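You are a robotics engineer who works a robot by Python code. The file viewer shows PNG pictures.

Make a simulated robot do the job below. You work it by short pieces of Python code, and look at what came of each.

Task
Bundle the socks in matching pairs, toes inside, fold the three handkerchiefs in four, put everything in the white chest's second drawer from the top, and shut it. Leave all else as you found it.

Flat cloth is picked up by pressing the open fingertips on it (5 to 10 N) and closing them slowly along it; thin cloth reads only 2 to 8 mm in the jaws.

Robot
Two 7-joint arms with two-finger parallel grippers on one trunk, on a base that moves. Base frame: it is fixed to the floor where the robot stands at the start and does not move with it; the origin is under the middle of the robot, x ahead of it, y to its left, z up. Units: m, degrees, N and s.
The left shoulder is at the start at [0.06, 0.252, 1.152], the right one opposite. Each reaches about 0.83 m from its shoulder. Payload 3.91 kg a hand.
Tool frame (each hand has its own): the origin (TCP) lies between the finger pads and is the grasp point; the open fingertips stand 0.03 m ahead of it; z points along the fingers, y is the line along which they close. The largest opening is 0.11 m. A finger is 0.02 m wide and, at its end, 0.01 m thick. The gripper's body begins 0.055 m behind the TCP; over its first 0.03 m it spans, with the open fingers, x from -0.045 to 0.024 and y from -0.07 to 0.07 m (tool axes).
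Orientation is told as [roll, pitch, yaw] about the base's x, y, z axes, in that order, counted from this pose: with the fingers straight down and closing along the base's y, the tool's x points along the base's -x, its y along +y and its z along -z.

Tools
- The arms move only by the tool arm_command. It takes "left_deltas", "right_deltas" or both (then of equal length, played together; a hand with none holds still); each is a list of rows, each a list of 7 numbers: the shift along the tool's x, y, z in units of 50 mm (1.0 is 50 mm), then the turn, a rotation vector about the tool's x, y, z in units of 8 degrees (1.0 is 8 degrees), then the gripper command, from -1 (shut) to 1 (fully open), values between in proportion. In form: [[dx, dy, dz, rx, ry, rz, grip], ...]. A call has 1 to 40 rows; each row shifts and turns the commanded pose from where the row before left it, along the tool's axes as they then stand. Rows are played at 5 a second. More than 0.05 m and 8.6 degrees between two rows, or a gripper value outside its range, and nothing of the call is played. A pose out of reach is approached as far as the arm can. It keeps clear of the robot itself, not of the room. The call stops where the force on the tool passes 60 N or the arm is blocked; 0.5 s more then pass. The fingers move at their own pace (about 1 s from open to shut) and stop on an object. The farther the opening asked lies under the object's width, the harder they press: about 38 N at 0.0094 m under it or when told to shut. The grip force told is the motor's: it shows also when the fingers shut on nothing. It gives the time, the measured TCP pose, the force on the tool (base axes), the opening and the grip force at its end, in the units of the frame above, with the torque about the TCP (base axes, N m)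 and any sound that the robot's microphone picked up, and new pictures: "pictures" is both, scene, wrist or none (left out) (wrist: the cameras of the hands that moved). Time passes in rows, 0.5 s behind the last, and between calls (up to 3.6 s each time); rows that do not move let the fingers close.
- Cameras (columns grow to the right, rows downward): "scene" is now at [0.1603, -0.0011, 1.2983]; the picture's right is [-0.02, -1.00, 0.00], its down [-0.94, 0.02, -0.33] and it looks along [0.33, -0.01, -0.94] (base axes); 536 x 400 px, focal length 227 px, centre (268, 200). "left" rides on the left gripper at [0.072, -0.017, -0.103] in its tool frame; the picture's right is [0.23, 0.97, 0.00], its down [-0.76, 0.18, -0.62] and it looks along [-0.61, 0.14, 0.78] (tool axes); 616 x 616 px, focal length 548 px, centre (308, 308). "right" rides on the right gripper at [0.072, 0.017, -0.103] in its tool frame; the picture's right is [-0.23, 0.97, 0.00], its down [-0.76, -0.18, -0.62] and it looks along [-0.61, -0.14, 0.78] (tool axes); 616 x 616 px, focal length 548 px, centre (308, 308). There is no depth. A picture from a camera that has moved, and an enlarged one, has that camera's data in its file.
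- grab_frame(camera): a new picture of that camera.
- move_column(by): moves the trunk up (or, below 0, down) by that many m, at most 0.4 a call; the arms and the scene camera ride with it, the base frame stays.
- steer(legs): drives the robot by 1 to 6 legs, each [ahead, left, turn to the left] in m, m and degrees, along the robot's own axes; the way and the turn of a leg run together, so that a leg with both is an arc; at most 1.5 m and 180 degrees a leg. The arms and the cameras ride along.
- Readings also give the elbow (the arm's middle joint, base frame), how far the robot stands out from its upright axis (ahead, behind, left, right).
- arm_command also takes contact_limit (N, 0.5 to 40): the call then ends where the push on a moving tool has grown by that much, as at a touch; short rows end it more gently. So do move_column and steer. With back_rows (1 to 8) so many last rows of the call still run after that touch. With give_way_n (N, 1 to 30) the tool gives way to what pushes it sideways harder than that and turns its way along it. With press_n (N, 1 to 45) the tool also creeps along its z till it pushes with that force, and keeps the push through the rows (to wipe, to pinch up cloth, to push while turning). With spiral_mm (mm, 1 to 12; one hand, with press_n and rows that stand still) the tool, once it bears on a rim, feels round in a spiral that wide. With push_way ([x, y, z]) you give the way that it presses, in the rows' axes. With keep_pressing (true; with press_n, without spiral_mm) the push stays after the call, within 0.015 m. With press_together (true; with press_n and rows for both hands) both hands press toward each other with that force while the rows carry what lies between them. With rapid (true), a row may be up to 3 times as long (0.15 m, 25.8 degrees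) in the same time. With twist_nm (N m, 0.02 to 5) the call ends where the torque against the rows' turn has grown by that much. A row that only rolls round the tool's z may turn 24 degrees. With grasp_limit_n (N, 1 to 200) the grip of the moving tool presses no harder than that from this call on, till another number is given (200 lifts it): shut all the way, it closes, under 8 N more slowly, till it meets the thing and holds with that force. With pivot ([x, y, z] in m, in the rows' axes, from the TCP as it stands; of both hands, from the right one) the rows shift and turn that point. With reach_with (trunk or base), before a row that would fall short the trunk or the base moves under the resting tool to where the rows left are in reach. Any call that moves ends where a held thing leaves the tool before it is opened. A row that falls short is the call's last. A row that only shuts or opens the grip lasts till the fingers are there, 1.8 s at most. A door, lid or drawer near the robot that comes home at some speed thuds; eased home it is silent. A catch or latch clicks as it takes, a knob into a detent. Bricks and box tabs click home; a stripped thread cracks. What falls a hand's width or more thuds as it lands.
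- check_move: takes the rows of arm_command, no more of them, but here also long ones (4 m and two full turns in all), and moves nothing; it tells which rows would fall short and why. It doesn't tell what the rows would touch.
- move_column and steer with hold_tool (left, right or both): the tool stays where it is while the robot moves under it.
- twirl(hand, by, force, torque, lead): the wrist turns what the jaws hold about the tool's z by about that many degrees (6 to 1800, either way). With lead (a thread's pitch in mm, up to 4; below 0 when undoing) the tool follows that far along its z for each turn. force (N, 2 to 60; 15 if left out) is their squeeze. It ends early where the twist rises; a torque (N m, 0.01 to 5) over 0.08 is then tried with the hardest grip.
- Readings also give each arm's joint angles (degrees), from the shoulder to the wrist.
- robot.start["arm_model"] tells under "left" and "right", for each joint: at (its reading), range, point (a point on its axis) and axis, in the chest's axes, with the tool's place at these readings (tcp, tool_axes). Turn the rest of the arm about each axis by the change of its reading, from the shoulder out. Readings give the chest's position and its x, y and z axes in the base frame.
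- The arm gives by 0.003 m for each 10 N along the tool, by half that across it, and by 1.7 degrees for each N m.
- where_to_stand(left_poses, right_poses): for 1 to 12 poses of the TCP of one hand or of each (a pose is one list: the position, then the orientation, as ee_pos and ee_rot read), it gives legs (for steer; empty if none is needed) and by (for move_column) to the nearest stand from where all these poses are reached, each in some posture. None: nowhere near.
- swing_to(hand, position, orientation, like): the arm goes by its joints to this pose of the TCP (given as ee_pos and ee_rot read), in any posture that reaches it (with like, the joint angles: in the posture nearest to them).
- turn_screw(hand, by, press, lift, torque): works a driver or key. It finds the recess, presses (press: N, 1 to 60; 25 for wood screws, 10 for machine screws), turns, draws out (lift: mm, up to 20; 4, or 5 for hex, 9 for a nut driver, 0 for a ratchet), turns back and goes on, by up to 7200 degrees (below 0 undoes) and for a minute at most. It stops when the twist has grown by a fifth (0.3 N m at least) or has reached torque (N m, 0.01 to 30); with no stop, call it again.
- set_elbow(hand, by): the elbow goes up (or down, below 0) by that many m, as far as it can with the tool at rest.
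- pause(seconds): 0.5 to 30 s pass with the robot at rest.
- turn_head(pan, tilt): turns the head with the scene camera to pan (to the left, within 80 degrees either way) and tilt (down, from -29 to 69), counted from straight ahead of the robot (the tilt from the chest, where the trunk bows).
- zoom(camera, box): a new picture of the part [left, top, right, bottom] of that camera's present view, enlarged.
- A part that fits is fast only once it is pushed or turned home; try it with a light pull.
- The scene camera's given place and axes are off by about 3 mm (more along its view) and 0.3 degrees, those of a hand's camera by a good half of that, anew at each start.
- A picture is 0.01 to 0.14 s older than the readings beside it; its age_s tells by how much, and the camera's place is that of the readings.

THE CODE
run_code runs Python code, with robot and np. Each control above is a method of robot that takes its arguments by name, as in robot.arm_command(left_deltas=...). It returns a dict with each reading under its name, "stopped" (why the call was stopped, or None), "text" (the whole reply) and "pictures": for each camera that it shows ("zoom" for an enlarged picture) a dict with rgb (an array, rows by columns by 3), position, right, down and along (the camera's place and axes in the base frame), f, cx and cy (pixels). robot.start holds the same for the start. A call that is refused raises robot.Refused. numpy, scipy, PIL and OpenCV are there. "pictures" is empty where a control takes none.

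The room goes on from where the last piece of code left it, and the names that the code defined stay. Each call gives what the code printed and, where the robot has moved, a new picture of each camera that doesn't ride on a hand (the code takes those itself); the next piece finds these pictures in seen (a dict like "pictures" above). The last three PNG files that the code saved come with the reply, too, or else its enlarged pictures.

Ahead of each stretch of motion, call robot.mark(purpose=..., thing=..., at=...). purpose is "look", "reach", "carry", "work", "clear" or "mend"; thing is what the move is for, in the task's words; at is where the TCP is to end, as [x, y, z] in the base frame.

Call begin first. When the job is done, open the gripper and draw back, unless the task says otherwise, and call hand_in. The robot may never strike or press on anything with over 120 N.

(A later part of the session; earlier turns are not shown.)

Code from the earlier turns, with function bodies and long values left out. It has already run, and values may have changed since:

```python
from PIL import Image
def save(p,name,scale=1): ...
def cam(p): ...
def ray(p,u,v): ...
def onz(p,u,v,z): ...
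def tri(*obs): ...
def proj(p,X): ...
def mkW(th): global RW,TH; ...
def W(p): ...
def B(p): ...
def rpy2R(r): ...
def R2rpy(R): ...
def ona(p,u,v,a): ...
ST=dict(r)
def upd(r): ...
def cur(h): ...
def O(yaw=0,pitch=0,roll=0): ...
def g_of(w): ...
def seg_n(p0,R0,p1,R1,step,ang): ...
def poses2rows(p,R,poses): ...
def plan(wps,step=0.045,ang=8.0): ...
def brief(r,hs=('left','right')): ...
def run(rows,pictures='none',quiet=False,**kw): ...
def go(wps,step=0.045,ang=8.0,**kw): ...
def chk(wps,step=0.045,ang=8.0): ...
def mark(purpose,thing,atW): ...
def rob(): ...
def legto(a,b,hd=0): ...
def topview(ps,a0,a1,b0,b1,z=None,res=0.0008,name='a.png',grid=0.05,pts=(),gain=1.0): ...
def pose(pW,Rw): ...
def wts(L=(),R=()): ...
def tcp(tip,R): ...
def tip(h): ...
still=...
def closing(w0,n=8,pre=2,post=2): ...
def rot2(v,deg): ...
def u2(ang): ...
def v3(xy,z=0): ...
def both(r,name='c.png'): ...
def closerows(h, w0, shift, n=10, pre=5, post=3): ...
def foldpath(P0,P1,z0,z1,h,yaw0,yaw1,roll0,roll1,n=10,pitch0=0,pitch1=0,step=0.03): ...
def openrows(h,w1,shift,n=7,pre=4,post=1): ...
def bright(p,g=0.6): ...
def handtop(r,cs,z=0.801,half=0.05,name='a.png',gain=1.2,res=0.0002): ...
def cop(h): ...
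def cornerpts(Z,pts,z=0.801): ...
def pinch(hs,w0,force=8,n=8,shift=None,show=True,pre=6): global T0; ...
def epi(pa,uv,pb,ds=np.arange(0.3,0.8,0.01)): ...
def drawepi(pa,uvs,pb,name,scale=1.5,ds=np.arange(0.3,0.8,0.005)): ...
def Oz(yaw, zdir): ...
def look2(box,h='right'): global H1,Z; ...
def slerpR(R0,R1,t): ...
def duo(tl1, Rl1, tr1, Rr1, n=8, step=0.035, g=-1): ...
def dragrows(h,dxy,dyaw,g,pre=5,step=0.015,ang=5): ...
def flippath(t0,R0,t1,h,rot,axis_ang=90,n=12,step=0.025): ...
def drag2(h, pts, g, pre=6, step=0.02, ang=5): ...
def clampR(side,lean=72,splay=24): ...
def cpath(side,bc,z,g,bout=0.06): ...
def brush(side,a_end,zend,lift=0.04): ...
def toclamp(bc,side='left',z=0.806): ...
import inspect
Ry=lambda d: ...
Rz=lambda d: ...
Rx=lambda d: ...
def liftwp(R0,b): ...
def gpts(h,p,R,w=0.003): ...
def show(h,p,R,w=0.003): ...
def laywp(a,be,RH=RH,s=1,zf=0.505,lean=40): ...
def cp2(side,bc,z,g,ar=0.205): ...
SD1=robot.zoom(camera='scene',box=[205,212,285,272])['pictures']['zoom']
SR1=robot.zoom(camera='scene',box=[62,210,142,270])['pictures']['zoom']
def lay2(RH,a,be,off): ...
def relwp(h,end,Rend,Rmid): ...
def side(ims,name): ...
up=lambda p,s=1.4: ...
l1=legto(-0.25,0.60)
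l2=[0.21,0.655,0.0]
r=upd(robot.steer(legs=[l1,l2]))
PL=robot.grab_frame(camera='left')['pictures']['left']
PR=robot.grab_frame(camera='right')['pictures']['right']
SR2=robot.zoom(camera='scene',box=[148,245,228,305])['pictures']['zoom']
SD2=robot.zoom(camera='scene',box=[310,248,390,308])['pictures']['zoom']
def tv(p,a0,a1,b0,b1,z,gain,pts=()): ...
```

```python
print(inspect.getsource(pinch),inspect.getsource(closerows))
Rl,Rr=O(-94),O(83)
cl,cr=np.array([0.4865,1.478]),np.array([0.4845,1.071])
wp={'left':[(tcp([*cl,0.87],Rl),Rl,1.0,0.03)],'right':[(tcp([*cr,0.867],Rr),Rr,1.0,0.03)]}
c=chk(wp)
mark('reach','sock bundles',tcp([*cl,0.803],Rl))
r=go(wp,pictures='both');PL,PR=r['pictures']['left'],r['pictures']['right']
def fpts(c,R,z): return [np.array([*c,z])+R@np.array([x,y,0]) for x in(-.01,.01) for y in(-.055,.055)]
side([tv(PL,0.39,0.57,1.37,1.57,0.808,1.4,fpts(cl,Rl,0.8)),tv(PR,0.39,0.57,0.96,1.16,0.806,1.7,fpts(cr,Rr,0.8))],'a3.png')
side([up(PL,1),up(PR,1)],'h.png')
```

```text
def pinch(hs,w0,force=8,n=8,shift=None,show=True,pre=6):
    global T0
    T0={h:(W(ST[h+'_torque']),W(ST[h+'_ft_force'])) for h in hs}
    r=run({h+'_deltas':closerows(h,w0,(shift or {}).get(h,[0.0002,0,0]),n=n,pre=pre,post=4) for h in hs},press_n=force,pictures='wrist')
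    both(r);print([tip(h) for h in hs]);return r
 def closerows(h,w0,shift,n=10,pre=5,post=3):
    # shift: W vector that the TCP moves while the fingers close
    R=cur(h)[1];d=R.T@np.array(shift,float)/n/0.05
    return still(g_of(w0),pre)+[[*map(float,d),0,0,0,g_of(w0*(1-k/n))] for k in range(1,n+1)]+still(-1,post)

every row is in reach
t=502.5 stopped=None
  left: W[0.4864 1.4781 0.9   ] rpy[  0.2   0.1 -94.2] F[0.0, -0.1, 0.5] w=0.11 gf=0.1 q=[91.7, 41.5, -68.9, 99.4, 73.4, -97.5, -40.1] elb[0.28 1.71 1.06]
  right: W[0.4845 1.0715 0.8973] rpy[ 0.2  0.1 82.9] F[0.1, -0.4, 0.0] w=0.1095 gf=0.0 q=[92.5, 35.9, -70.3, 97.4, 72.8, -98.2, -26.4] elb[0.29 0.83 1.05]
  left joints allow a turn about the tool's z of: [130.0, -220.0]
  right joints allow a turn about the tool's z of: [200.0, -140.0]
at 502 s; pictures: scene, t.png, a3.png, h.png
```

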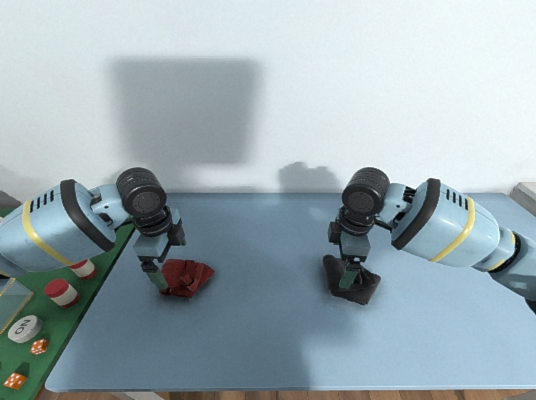

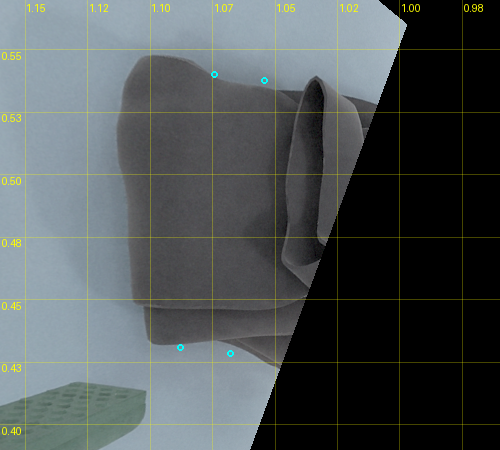

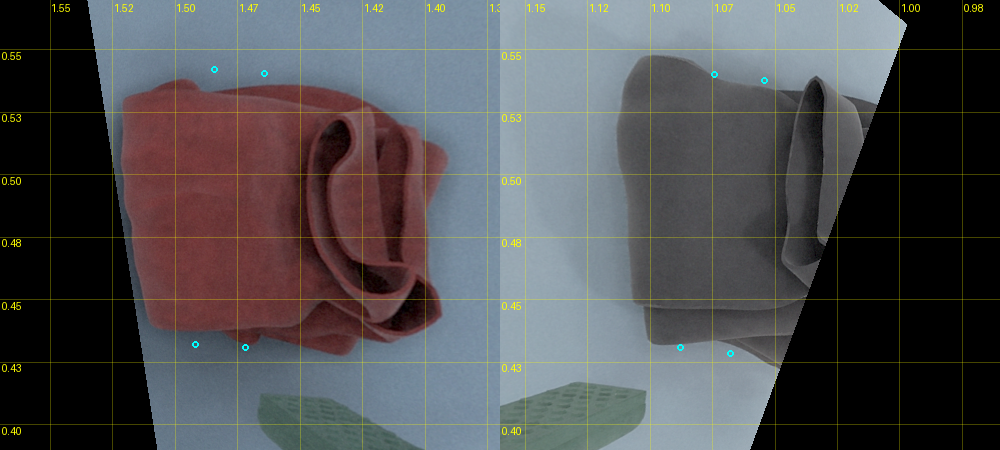

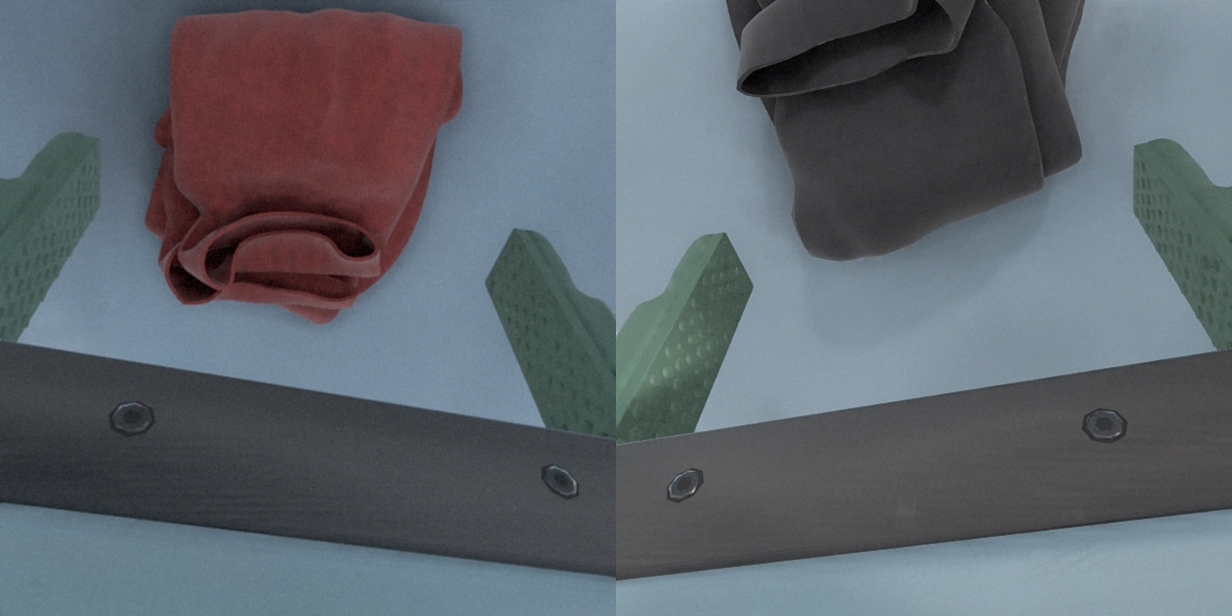

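```python
cl=np.array([0.485,1.478])
r=go({'left':[(tcp([*cl,0.806],Rl),Rl,1.0,0.016)],'right':[(tcp([*cr,0.803],Rr),Rr,1.0,0.016)]})
rows=still(1.0,4)+[[0,0,0,0,0,0,g_of(w)] for w in np.linspace(0.104,0.055,8)]
r=run({'left_deltas':rows,'right_deltas':rows},press_n=5,pictures='both');print(tip('left'),tip('right'))
PL,PR=r['pictures']['left'],r['pictures']['right'];side([up(PL,1),up(PR,1)],'h.png')
SR2=robot.zoom(camera='scene',box=[143,245,223,305])['pictures']['zoom'];SD2=robot.zoom(camera='scene',box=[305,248,385,308])['pictures']['zoom'];side([up(SR2),up(SD2)],'h2.png')
```

```text
t=504.0 stopped=None
  left: W[0.4854 1.4779 0.8353] rpy[  0.    0.  -93.7] F[0.2, -0.1, 0.4] w=0.11 gf=0.1 q=[85.9, 40.5, -71.2, 96.2, 68.2, -91.2, -41.4] elb[0.28 1.7  1.03]
  right: W[0.4844 1.0707 0.8327] rpy[-0.3  0.1 82.9] F[0.4, -0.2, -0.2] w=0.1095 gf=0.1 q=[86.9, 35.3, -72.8, 94.3, 67.0, -91.6, -28.2] elb[0.28 0.84 1.02]
  left joints allow a turn about the tool's z of: [130.0, -230.0]
  right joints allow a turn about the tool's z of: [220.0, -140.0]
t=518.4 stopped=None
  left: W[0.4851 1.4777 0.8319] rpy[  0.1  -0.1 -94. ] F[0.2, 0.1, 4.8] w=0.0554 gf=1.0 q=[85.5, 40.4, -71.1, 95.8, 67.9, -90.9, -41.9] elb[0.28 1.7  1.03]
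  right: W[0.485  1.0705 0.8296] rpy[ 0.1 -0.3 83.2] F[0.2, -0.2, 5.7] w=0.055 gf=0.6 q=[86.3, 35.0, -72.3, 93.5, 67.0, -91.4, -29.3] elb[0.28 0.84 1.02]
  left_mean force: [0.3, 0.37, 4.85]
  right_mean force: [-0.15, -0.48, 4.86]
  left joints allow a turn about the tool's z of: [130.0, -230.0]
  right joints allow a turn about the tool's z of: [220.0, -140.0]
[0.4851 1.4776 0.8019] [0.485  1.0707 0.7996]
at 518 s; pictures: scene, h.png, h2.png
```

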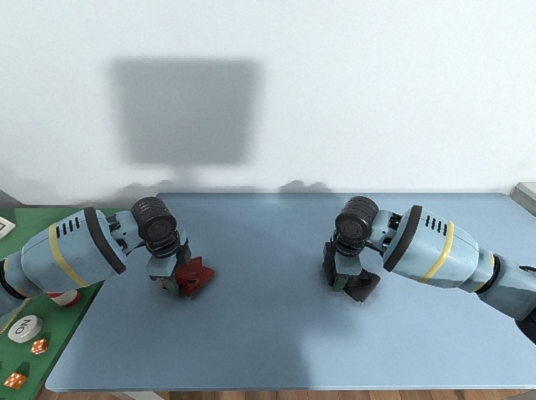

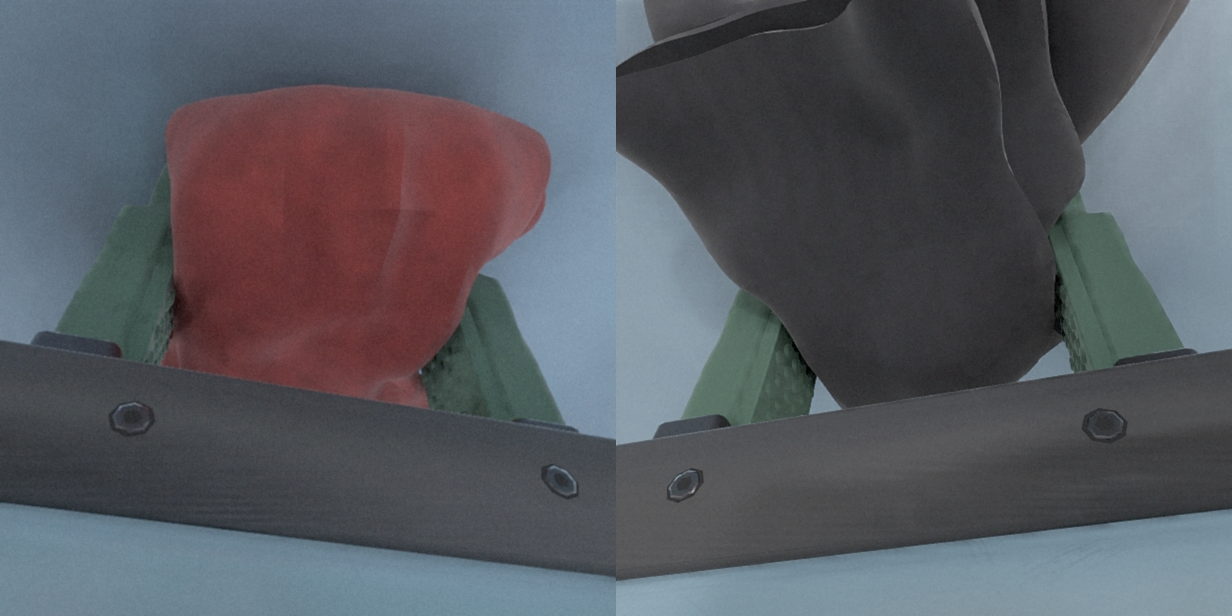

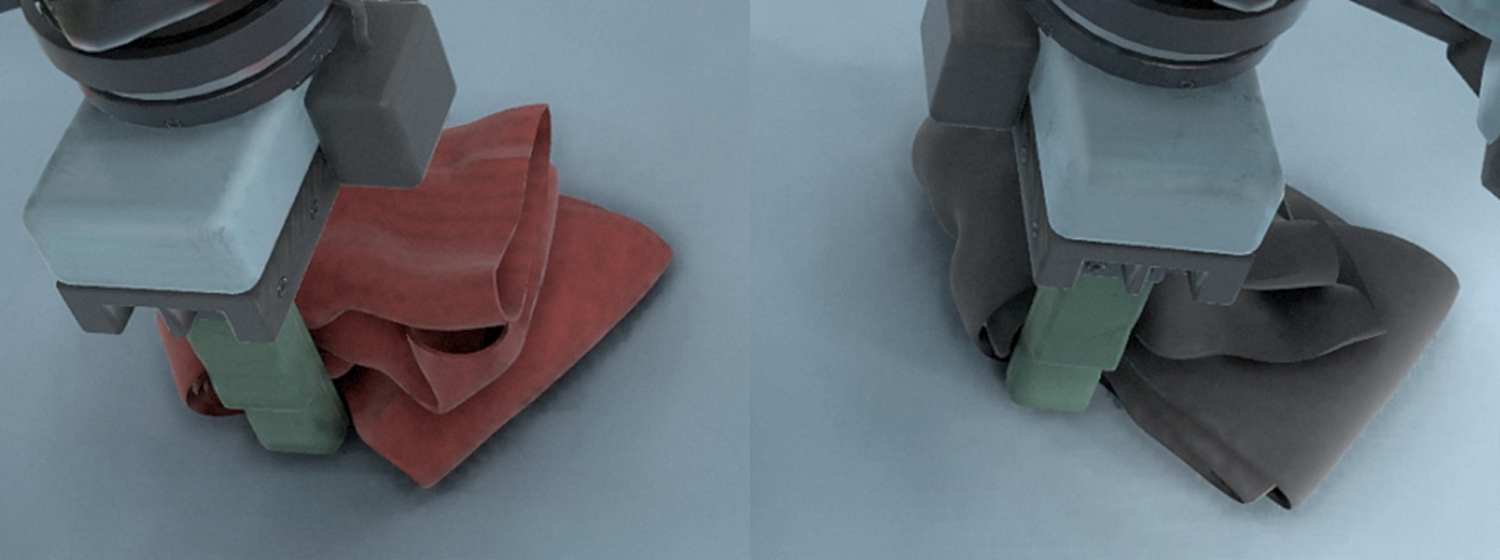

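```python
rows=[[0,0,0,0,0,0,g_of(w)] for w in np.linspace(0.05,0.028,5)]+still(g_of(0.028),1)
r=run({'left_deltas':rows,'right_deltas':rows},pictures='both');print(tip('left'),tip('right'))
PL,PR=r['pictures']['left'],r['pictures']['right'];side([up(PL,1),up(PR,1)],'h.png')
SR2=robot.zoom(camera='scene',box=[143,245,223,305])['pictures']['zoom'];SD2=robot.zoom(camera='scene',box=[305,248,385,308])['pictures']['zoom'];side([up(SR2),up(SD2)],'h2.png')
```

```text
t=521.0 stopped=None
  left: W[0.485  1.4776 0.8319] rpy[ -0.1  -0.1 -94. ] F[0.8, 0.3, 5.2] w=0.0293 gf=4.6 q=[85.5, 40.3, -71.0, 95.7, 68.0, -91.0, -42.0] elb[0.28 1.7  1.03]
  right: W[0.4835 1.0713 0.8294] rpy[-0.2 -0.1 83.2] F[-2.0, -1.2, 5.6] w=0.0291 gf=5.0 q=[86.2, 35.1, -72.4, 94.1, 66.7, -91.5, -28.8] elb[0.28 0.84 1.02]
  left_mean force: [0.25, 0.12, 4.36]
  right_mean force: [-1.96, -1.08, 5.55]
  left joints allow a turn about the tool's z of: [130.0, -230.0]
  right joints allow a turn about the tool's z of: [220.0, -140.0]
[0.4849 1.4775 0.8019] [0.4836 1.0713 0.7994]
at 524 s; pictures: scene, h.png, h2.png
```

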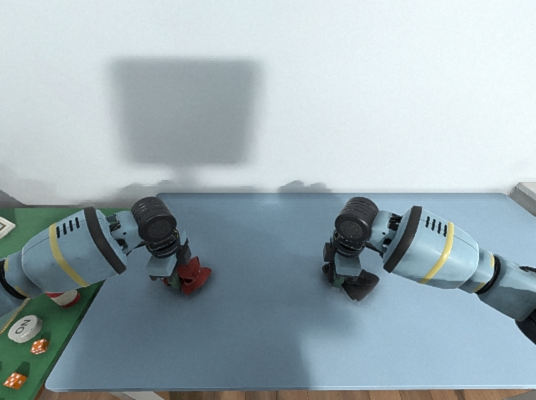

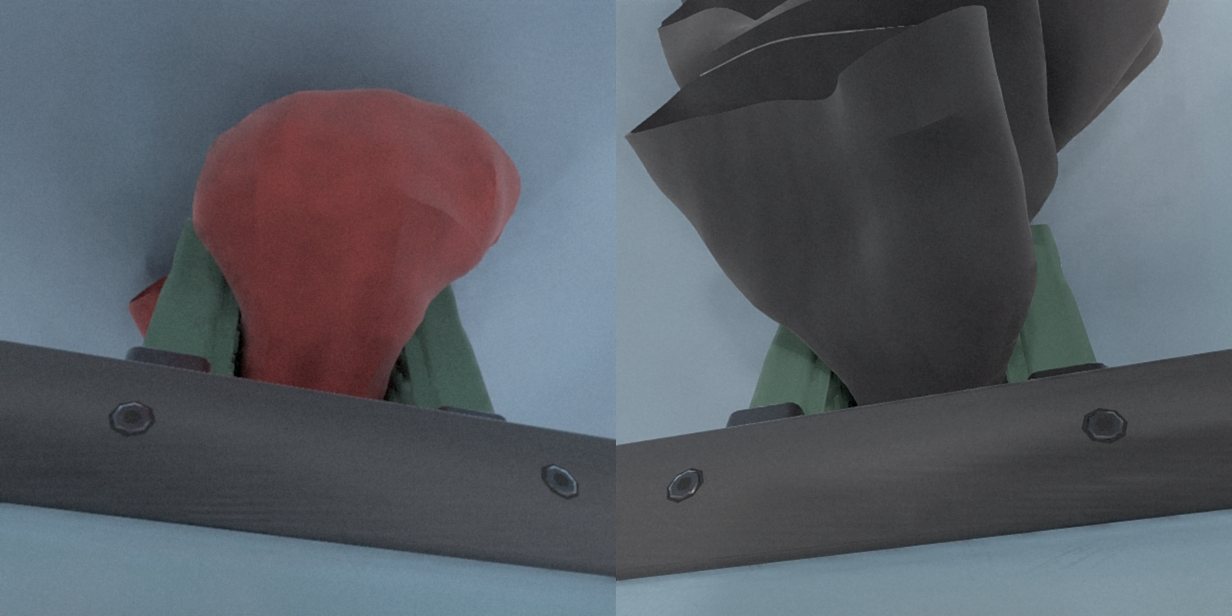

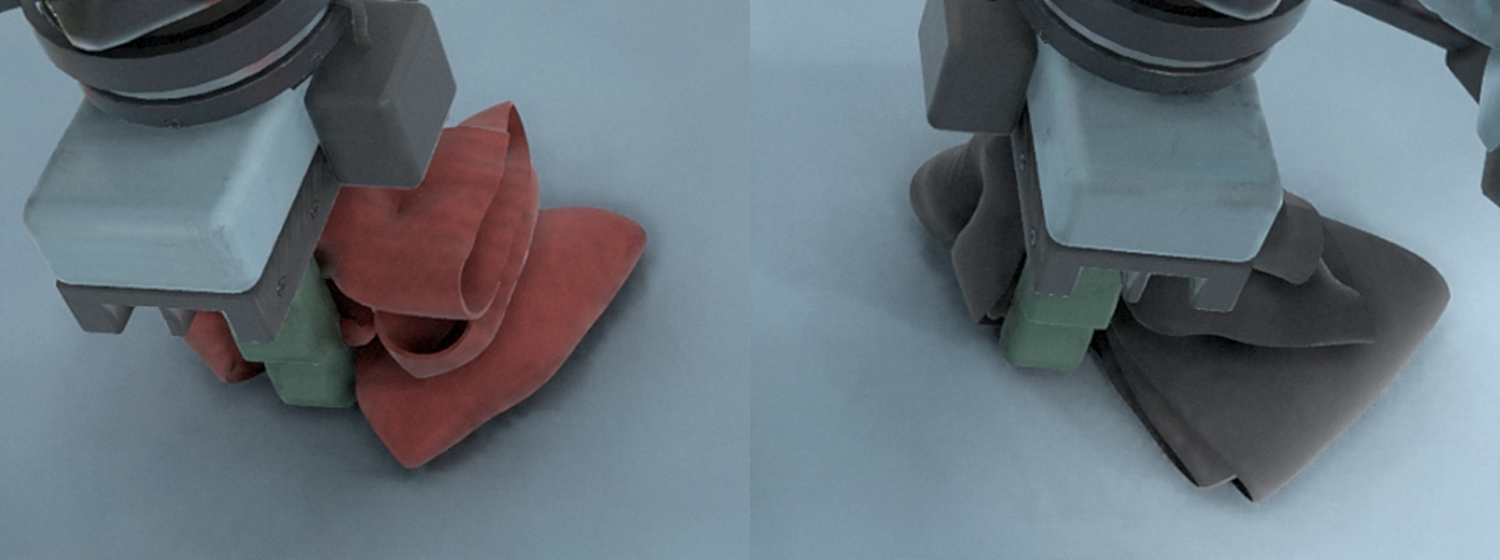

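```python
gs=g_of(0.022)
mark('carry','sock bundles',tcp([0.45,1.46,0.93],Rl))
tl,tr=tip('left'),tip('right')
wp={'left':[(None,None,gs),(None,None,gs),(tcp(tl+[0,0,0.03],Rl),Rl,gs,0.008),(tcp(tl+[-0.01,0,0.085],Rl),Rl,gs,0.015)],'right':[(None,None,gs),(None,None,gs),(tcp(tr+[0,0,0.03],Rr),Rr,gs,0.008),(tcp(tr+[-0.01,0,0.088],Rr),Rr,gs,0.015)]}
r=go(wp,pictures='both')
PL,PR=r['pictures']['left'],r['pictures']['right'];side([up(PL,1),up(PR,1)],'h.png')
SR2=robot.zoom(camera='scene',box=[120,230,227,310])['pictures']['zoom'];SD2=robot.zoom(camera='scene',box=[305,232,412,312])['pictures']['zoom'];side([up(SR2),up(SD2)],'h2.png')
```

```text
t=526.5 stopped=None
  left: W[0.4754 1.4779 0.9161] rpy[  0.   -0.2 -94. ] F[0.3, -0.1, 0.1] w=0.024 gf=7.0 q=[91.4, 42.3, -66.3, 102.5, 74.5, -100.3, -38.3] elb[0.28 1.71 1.06]
  right: W[0.4745 1.0706 0.9154] rpy[ 0.2 -0.1 82.7] F[0.5, -0.2, -0.3] w=0.0237 gf=6.5 q=[92.2, 36.7, -67.4, 100.6, 73.6, -101.2, -24.6] elb[0.29 0.83 1.05]
  left joints allow a turn about the tool's z of: [130.0, -210.0]
  right joints allow a turn about the tool's z of: [200.0, -150.0]
at 528 s; pictures: scene, h.png, h2.png
```

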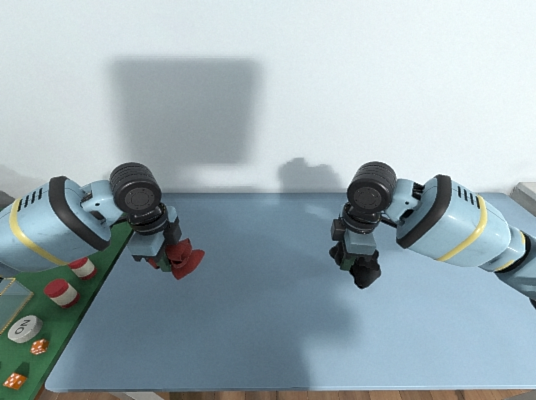

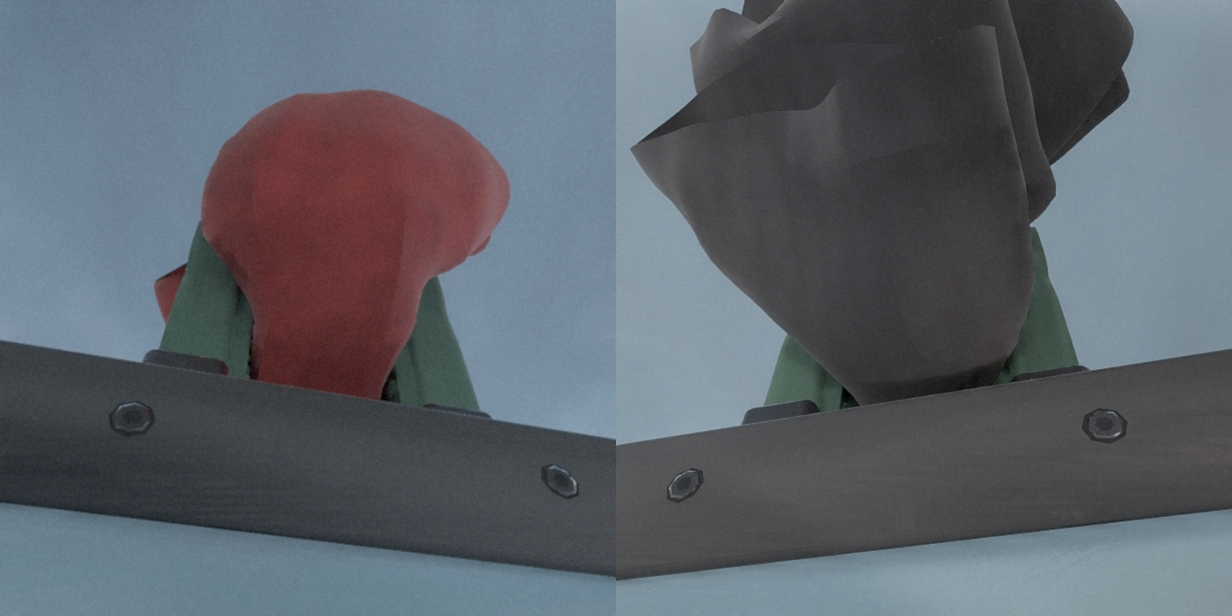

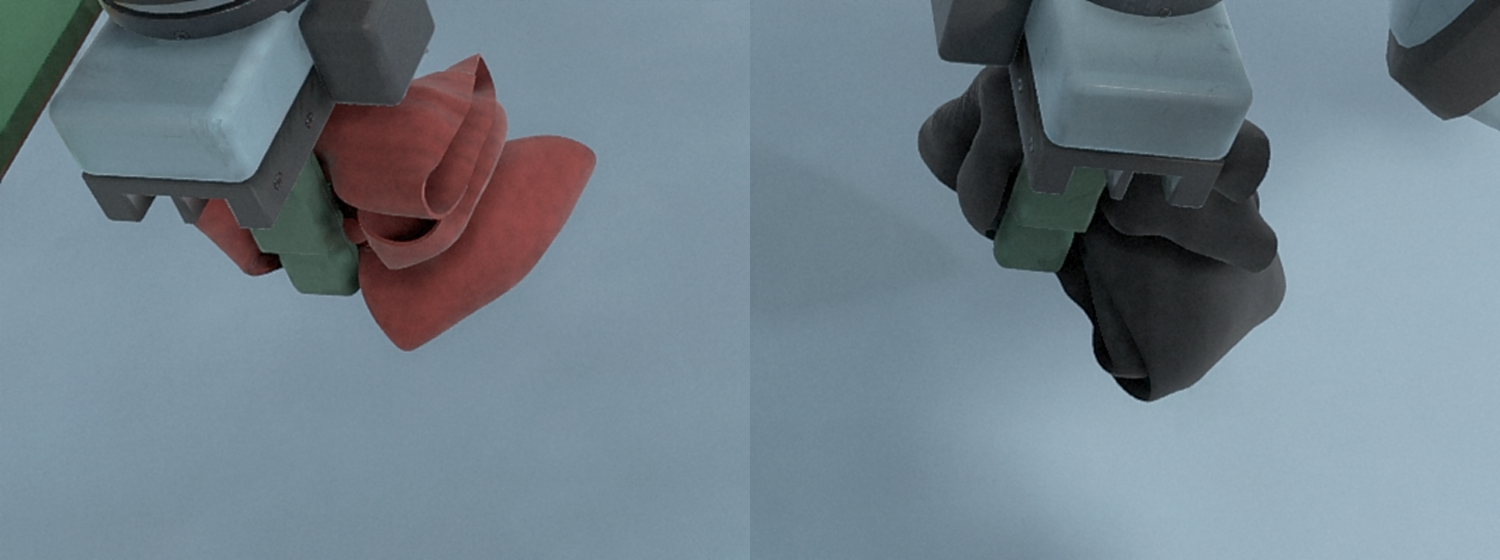

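```python
Rl2,Rr2=O(-92),O(88)
wp={'left':[(tcp([0.41,1.40,0.96],Rl2),Rl2,gs,0.025)],'right':[(tcp([0.41,1.125,0.96],Rr2),Rr2,gs,0.025)]}
c=chk(wp)
if 'every row' in c['text']:
    mark('carry','sock bundles',[0.19,0.11,0.80])
    r=go(wp)
    l1=legto(-0.262,0.64);l2=[0.0,-0.655,0.0]
    r=upd(robot.steer(legs=[l1,l2]));print(r['stopped'],rob(),tip('left'),tip('right'),ST['left_width'],ST['left_gripper_force'],ST['right_width'],ST['right_gripper_force'])
    if not r['stopped'] and rob()[0][0]<-0.24:
        r=upd(robot.move_column(by=-0.19));brief(r,['left','right'])
    S=robot.grab_frame(camera='scene')['pictures']['scene'];save(S,'s.png',2)
```

```text
every row is in reach
t=529.3 stopped=None
  left: W[0.4094 1.3998 0.9897] rpy[ -0.1   0.1 -91.8] F[0.3, 0.1, -0.1] w=0.024 gf=6.8 q=[106.6, 37.1, -75.3, 115.0, 87.9, -101.6, -14.5] elb[0.31 1.69 1.12]
  right: W[0.4102 1.125  0.9892] rpy[-0.1  0.3 87.9] F[1.0, -0.4, -0.3] w=0.0236 gf=5.3 q=[107.1, 34.8, -75.9, 113.5, 87.5, -101.5, -10.8] elb[0.31 0.84 1.12]
  left joints allow a turn about the tool's z of: [150.0, -180.0]
  right joints allow a turn about the tool's z of: [180.0, -160.0]
None (array([-0.2509,  0.0076]), np.float64(0.5)) [0.1857 0.1544 0.9591] [ 0.19   -0.1204  0.9592] 0.024 6.1 0.0236 5.5
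t=573.5 stopped=None
  left: W[0.1852 0.1543 0.8004] rpy[ -0.1   0.1 -90.9] F[0.1, -0.1, 0.3] w=0.024 gf=7.3 q=[103.7, 33.8, -58.2, 122.5, 81.9, -115.3, -9.9] elb[0.11 0.43 0.86]
  right: W[ 0.1902 -0.1206  0.8004] rpy[-0.3  0.3 88.8] F[0.4, -0.4, -0.3] w=0.0236 gf=5.8 q=[104.3, 31.4, -59.1, 121.1, 81.0, -115.5, -6.3] elb[ 0.12 -0.39  0.86]
at 574 s; pictures: scene, s.png
```

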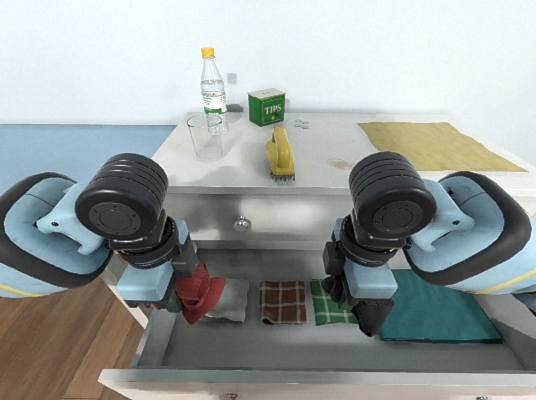

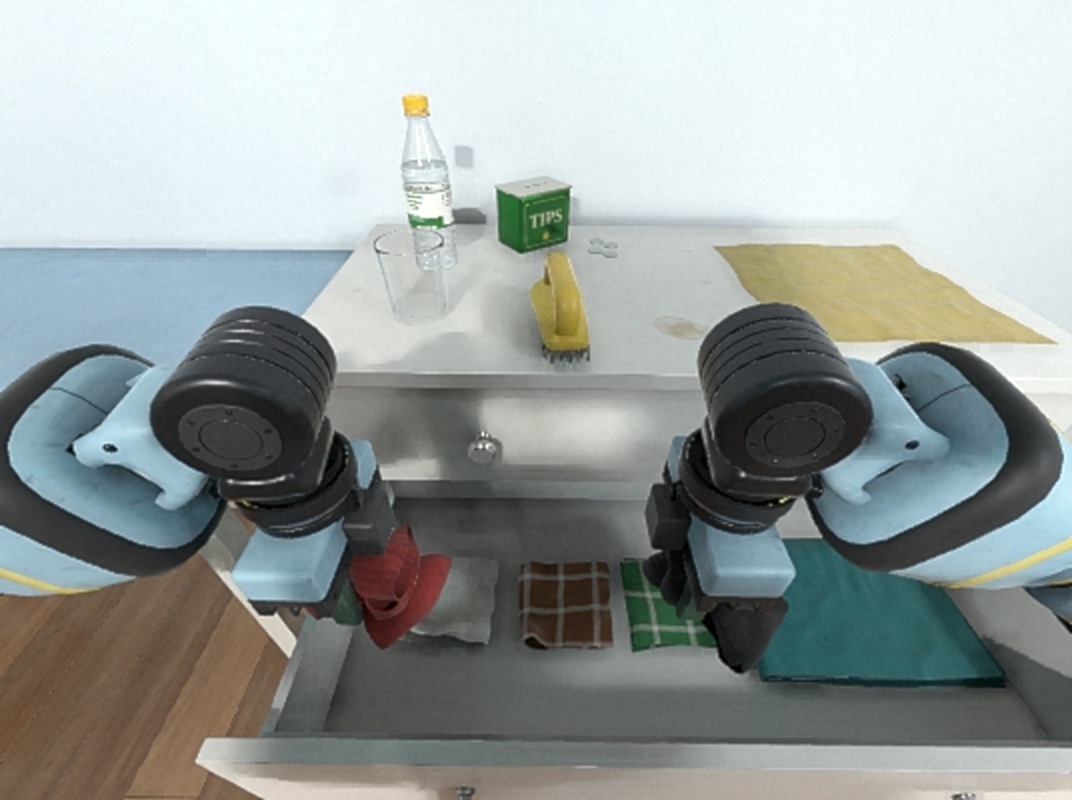

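```python
print(W(onz(S,500/2,742/2,0.659)),W(onz(S,500/2,766/2,0.659)),W(onz(S,198/2,759/2,0.659)))
for u,v in [(410,637),(490,642),(522,645),(612,646),(632,652),(762,681)]: print(W(onz(S,u/2,v/2,0.515)))
Pl=Ry(16)@O(-90);Pr=Ry(16)@O(98)
print(Pl[:,2])
wl=[(tcp([0.195,0.085,0.66],Ry(10)@O(-90)),Ry(10)@O(-90),gs,0.03),(tcp([0.187,0.075,0.595],Pl),Pl,gs,0.025),(tcp([0.186,0.09,0.555],Pl),Pl,gs,0.015),(tcp([0.186,0.112,0.525],Pl),Pl,gs,0.008)]
wr=[(tcp([0.20,-0.16,0.66],Ry(10)@O(95)),Ry(10)@O(95),gs,0.03),(tcp([0.188,-0.175,0.595],Pr),Pr,gs,0.025),(tcp([0.186,-0.148,0.555],Pr),Pr,gs,0.015),(tcp([0.186,-0.115,0.525],Pr),Pr,gs,0.008)]
show('left',*wl[-1][:2],0.07);show('right',*wr[-1][:2],0.07);show('right',*wr[0][:2],0.03)
c=chk({'left':wl,'right':wr})
```

```text
[0.1099 0.0412 0.659 ] [0.0934 0.0401 0.659 ] [0.0965 0.296  0.659 ]
[0.2555 0.177  0.515 ]
[0.25   0.0711 0.515 ]
[0.2465 0.0291 0.515 ]
[ 0.246  -0.0878  0.515 ]
[ 0.2389 -0.1127  0.515 ]
[ 0.2065 -0.2674  0.515 ]
[-0.2756  0.     -0.9613]
   fing [0.143 0.1   0.513] [0.258 0.124 0.607]
   body [0.142 0.067 0.587] [0.285 0.136 0.655]
   cam [0.171 0.162 0.627] [0.243 0.217 0.692]
   wrist [0.178 0.058 0.664] [0.313 0.167 0.799]
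   fing [ 0.142 -0.135  0.512] [ 0.259 -0.095  0.608]
   body [ 0.137 -0.149  0.587] [ 0.288 -0.061  0.656]
   cam [ 0.178 -0.226  0.623] [ 0.257 -0.163  0.69 ]
   wrist [ 0.178 -0.169  0.664] [ 0.313 -0.061  0.799]
   fing [ 0.175 -0.175  0.656] [ 0.248 -0.145  0.735]
   body [ 0.142 -0.19   0.731] [ 0.291 -0.109  0.786]
   cam [ 0.177 -0.269  0.764] [ 0.25  -0.209  0.825]
   wrist [ 0.174 -0.215  0.808] [ 0.3   -0.106  0.935]
every row is in reach
at 574 s; pictures: scene
```

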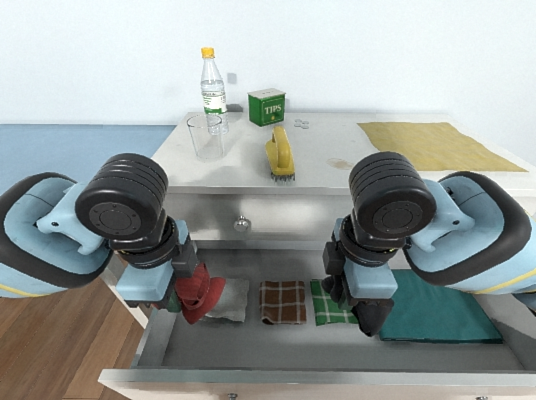

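```python
mark('carry','sock bundles',wl[-1][0])
r=go({'left':wl[:2],'right':wr[:2]},pictures='both')
PL,PR=r['pictures']['left'],r['pictures']['right'];side([up(PL,1),up(PR,1)],'h.png')
zz=robot.zoom(camera='scene',box=[160,220,400,399]);Z=zz['pictures']['zoom'];side([up(Z,2)],'z1.png')
```

```text
t=575.9 stopped=None
  left: W[0.1955 0.0753 0.6226] rpy[-16.1   0.2 -90.1] F[0.1, -0.1, 0.3] w=0.0237 gf=5.9 q=[100.2, 21.7, -83.0, 95.1, 79.8, -94.0, -18.0] elb[0.13 0.36 0.82]
  right: W[ 0.1955 -0.1749  0.6225] rpy[15.8 -2.5 97.7] F[0.2, -0.1, -0.3] w=0.0232 gf=4.8 q=[96.1, 40.1, -77.6, 104.1, 79.4, -94.7, -35.5] elb[ 0.08 -0.43  0.83]
  left joints allow a turn about the tool's z of: [150.0, -190.0]
  right joints allow a turn about the tool's z of: [210.0, -130.0]
at 578 s; pictures: scene, h.png, z1.png
```

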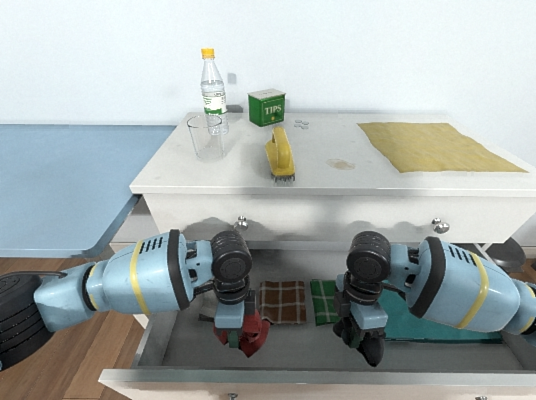

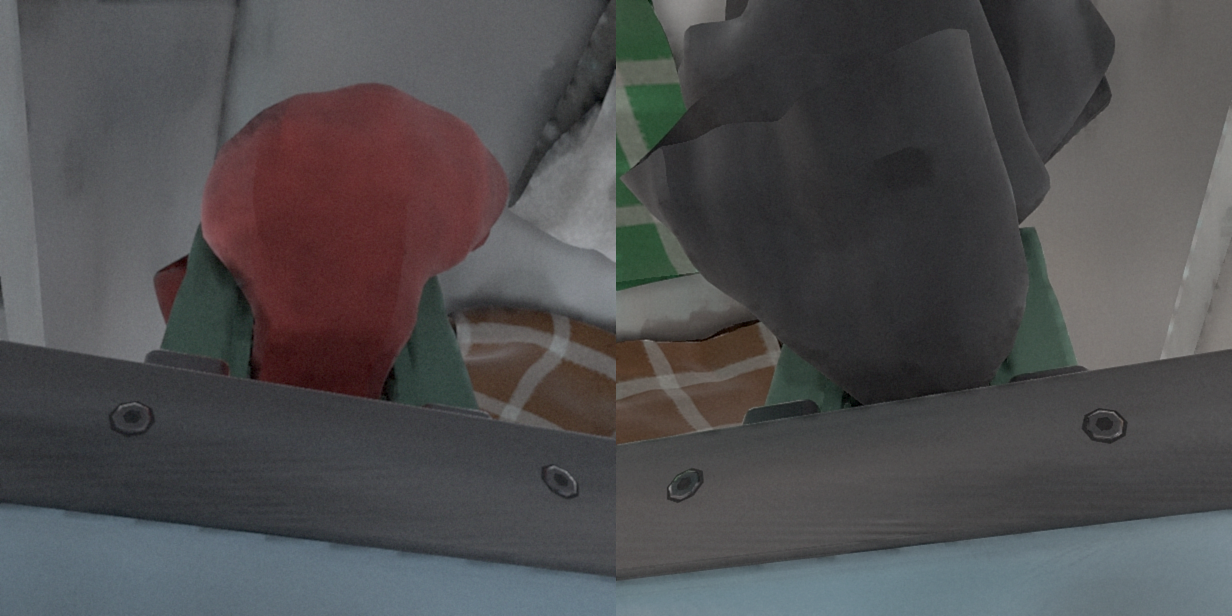

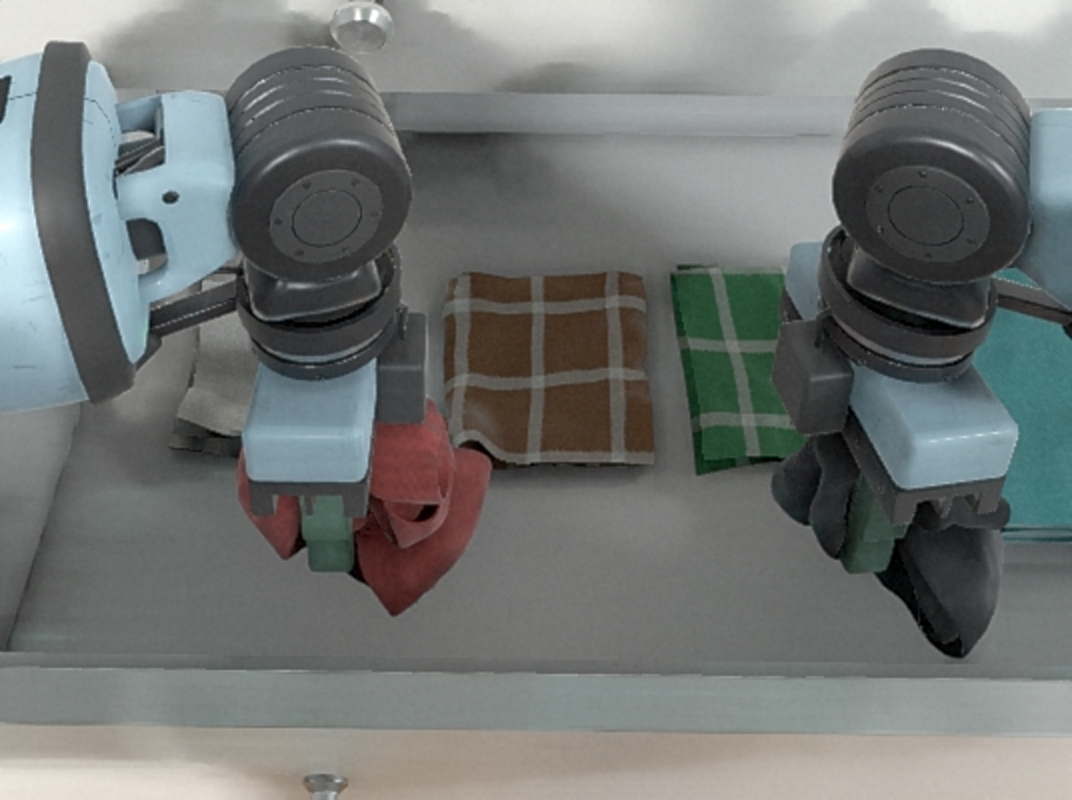

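```python
r=go({'left':wl[2:3],'right':wr[2:3]})
wl[3]=(tcp([0.186,0.112,0.521],Pl),Pl,gs,0.005);wr[3]=(tcp([0.186,-0.112,0.521],Pr),Pr,gs,0.005)
r=go({'left':wl[3:],'right':wr[3:]},contact_limit=3,pictures='both');print(tip('left'),tip('right'))
PL,PR=r['pictures']['left'],r['pictures']['right'];side([up(PL,1),up(PR,1)],'h.png')
zz=robot.zoom(camera='scene',box=[185,270,360,399]);Z=zz['pictures']['zoom'];side([up(Z,2)],'z1.png')
```

```text
t=583.5 stopped=None
  left: W[0.1948 0.0902 0.5833] rpy[-16.   -0.3 -90.1] F[0.1, 0.0, 0.1] w=0.0237 gf=5.3 q=[97.6, 23.5, -85.4, 93.1, 77.3, -89.5, -21.3] elb[0.12 0.37 0.81]
  right: W[ 0.1944 -0.1483  0.5832] rpy[16.3 -2.  97.6] F[0.3, 0.1, -0.3] w=0.0232 gf=4.8 q=[93.3, 34.8, -79.8, 98.8, 75.6, -92.2, -35.1] elb[ 0.09 -0.41  0.81]
  left joints allow a turn about the tool's z of: [150.0, -200.0]
  right joints allow a turn about the tool's z of: [210.0, -140.0]
t=586.4 stopped=None
  left: W[0.1938 0.1116 0.5501] rpy[-16.    0.2 -90.1] F[0.2, -0.1, 0.5] w=0.0237 gf=5.5 q=[95.0, 25.4, -86.6, 91.1, 74.9, -86.8, -24.6] elb[0.11 0.38 0.8 ]
  right: W[ 0.1941 -0.1108  0.5506] rpy[15.9 -2.  97.7] F[0.6, -0.2, -0.1] w=0.0232 gf=5.0 q=[92.0, 28.3, -82.6, 93.0, 72.8, -88.9, -33.9] elb[ 0.1  -0.37  0.79]
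  left joints allow a turn about the tool's z of: [150.0, -210.0]
  right joints allow a turn about the tool's z of: [220.0, -140.0]
[0.1856 0.1118 0.5213] [ 0.1859 -0.1109  0.5218]
at 587 s; pictures: scene, h.png, z1.png
```

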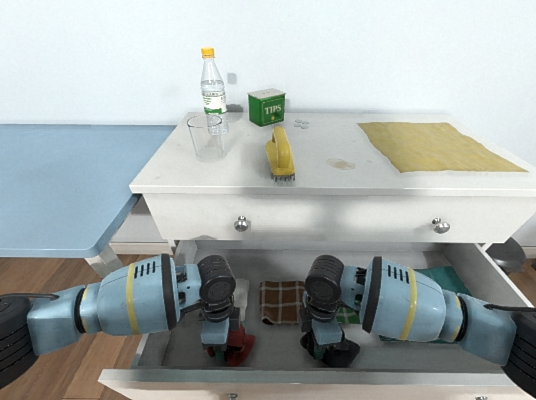

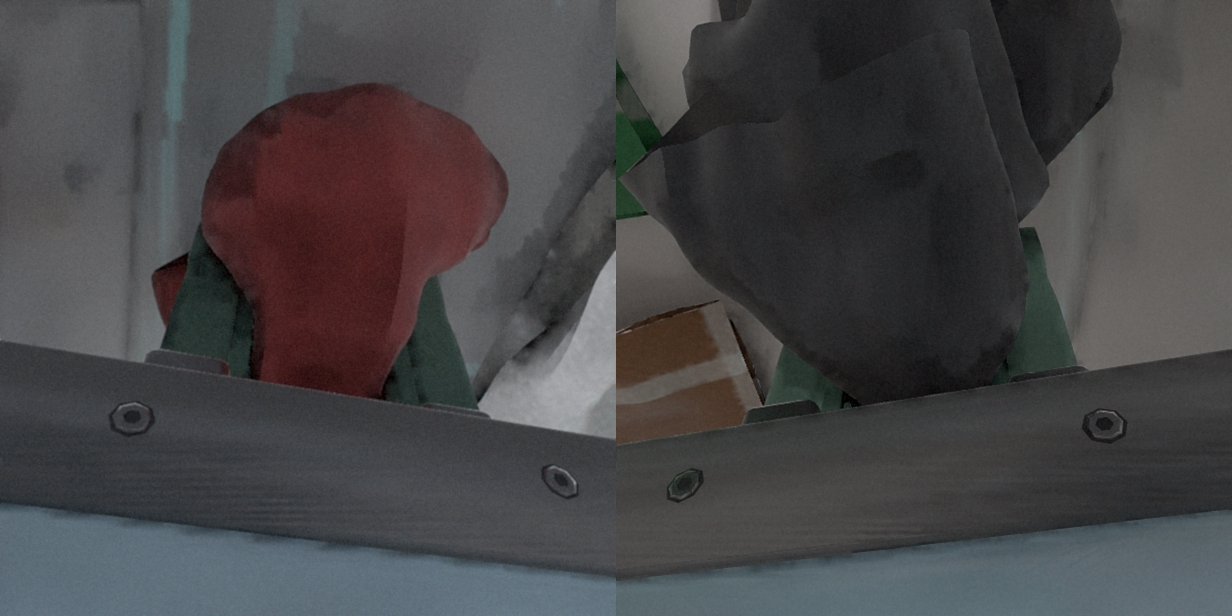

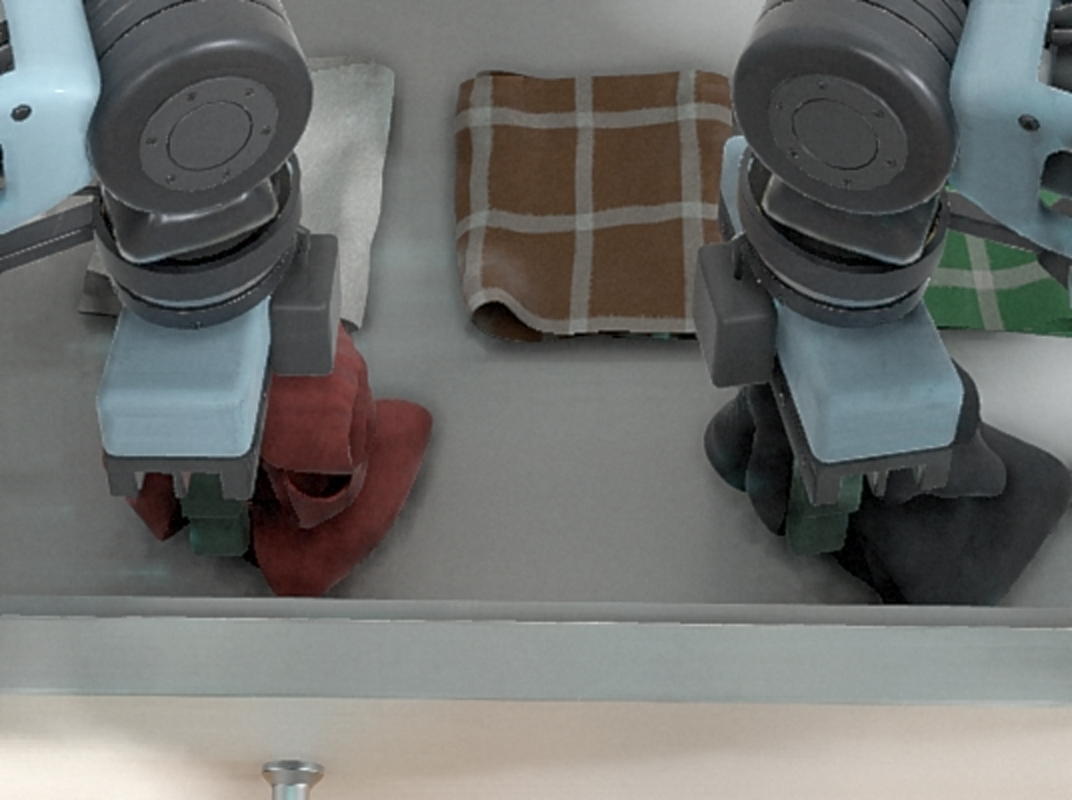

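```python
pl,pr=cur('left')[0],cur('right')[0]
go_=g_of(0.092)
mark('clear','sock bundles',pl+[0.02,0,0.11])
wp={'left':[(pl+[0,0,0.003],Pl,g_of(0.06),0.0006),(pl+[0,0,0.008],Pl,go_,0.0013),(None,None,go_),(pl+[0.005,0,0.04],Pl,go_,0.008),(pl+[0.012,0.01,0.10],Pl,go_,0.02)],
    'right':[(pr+[0,0,0.003],Pr,g_of(0.06),0.0006),(pr+[0,0,0.008],Pr,go_,0.0013),(None,None,go_),(pr+[0.005,0,0.04],Pr,go_,0.008),(pr+[0.012,-0.01,0.10],Pr,go_,0.02)]}
r=go(wp,pictures='both')
PL,PR=r['pictures']['left'],r['pictures']['right'];side([up(PL,1),up(PR,1)],'h.png')
zz=robot.zoom(camera='scene',box=[185,270,360,399]);Z=zz['pictures']['zoom'];side([up(Z,2)],'z1.png')
```

```text
t=596.4 stopped=None
  left: W[0.2058 0.1221 0.6509] rpy[-15.8   0.1 -89.8] F[0.0, -0.3, 0.7] w=0.0915 gf=0.1 q=[102.9, 29.0, -81.3, 99.5, 83.1, -95.7, -20.5] elb[0.12 0.4  0.84]
  right: W[ 0.2053 -0.1219  0.6505] rpy[15.7 -2.4 97.6] F[0.7, 0.3, 0.1] w=0.0918 gf=0.1 q=[99.8, 32.2, -77.5, 101.5, 81.5, -97.7, -29.9] elb[ 0.11 -0.39  0.84]
  left joints allow a turn about the tool's z of: [150.0, -190.0]
  right joints allow a turn about the tool's z of: [200.0, -140.0]
at 597 s; pictures: scene, h.png, z1.png
```

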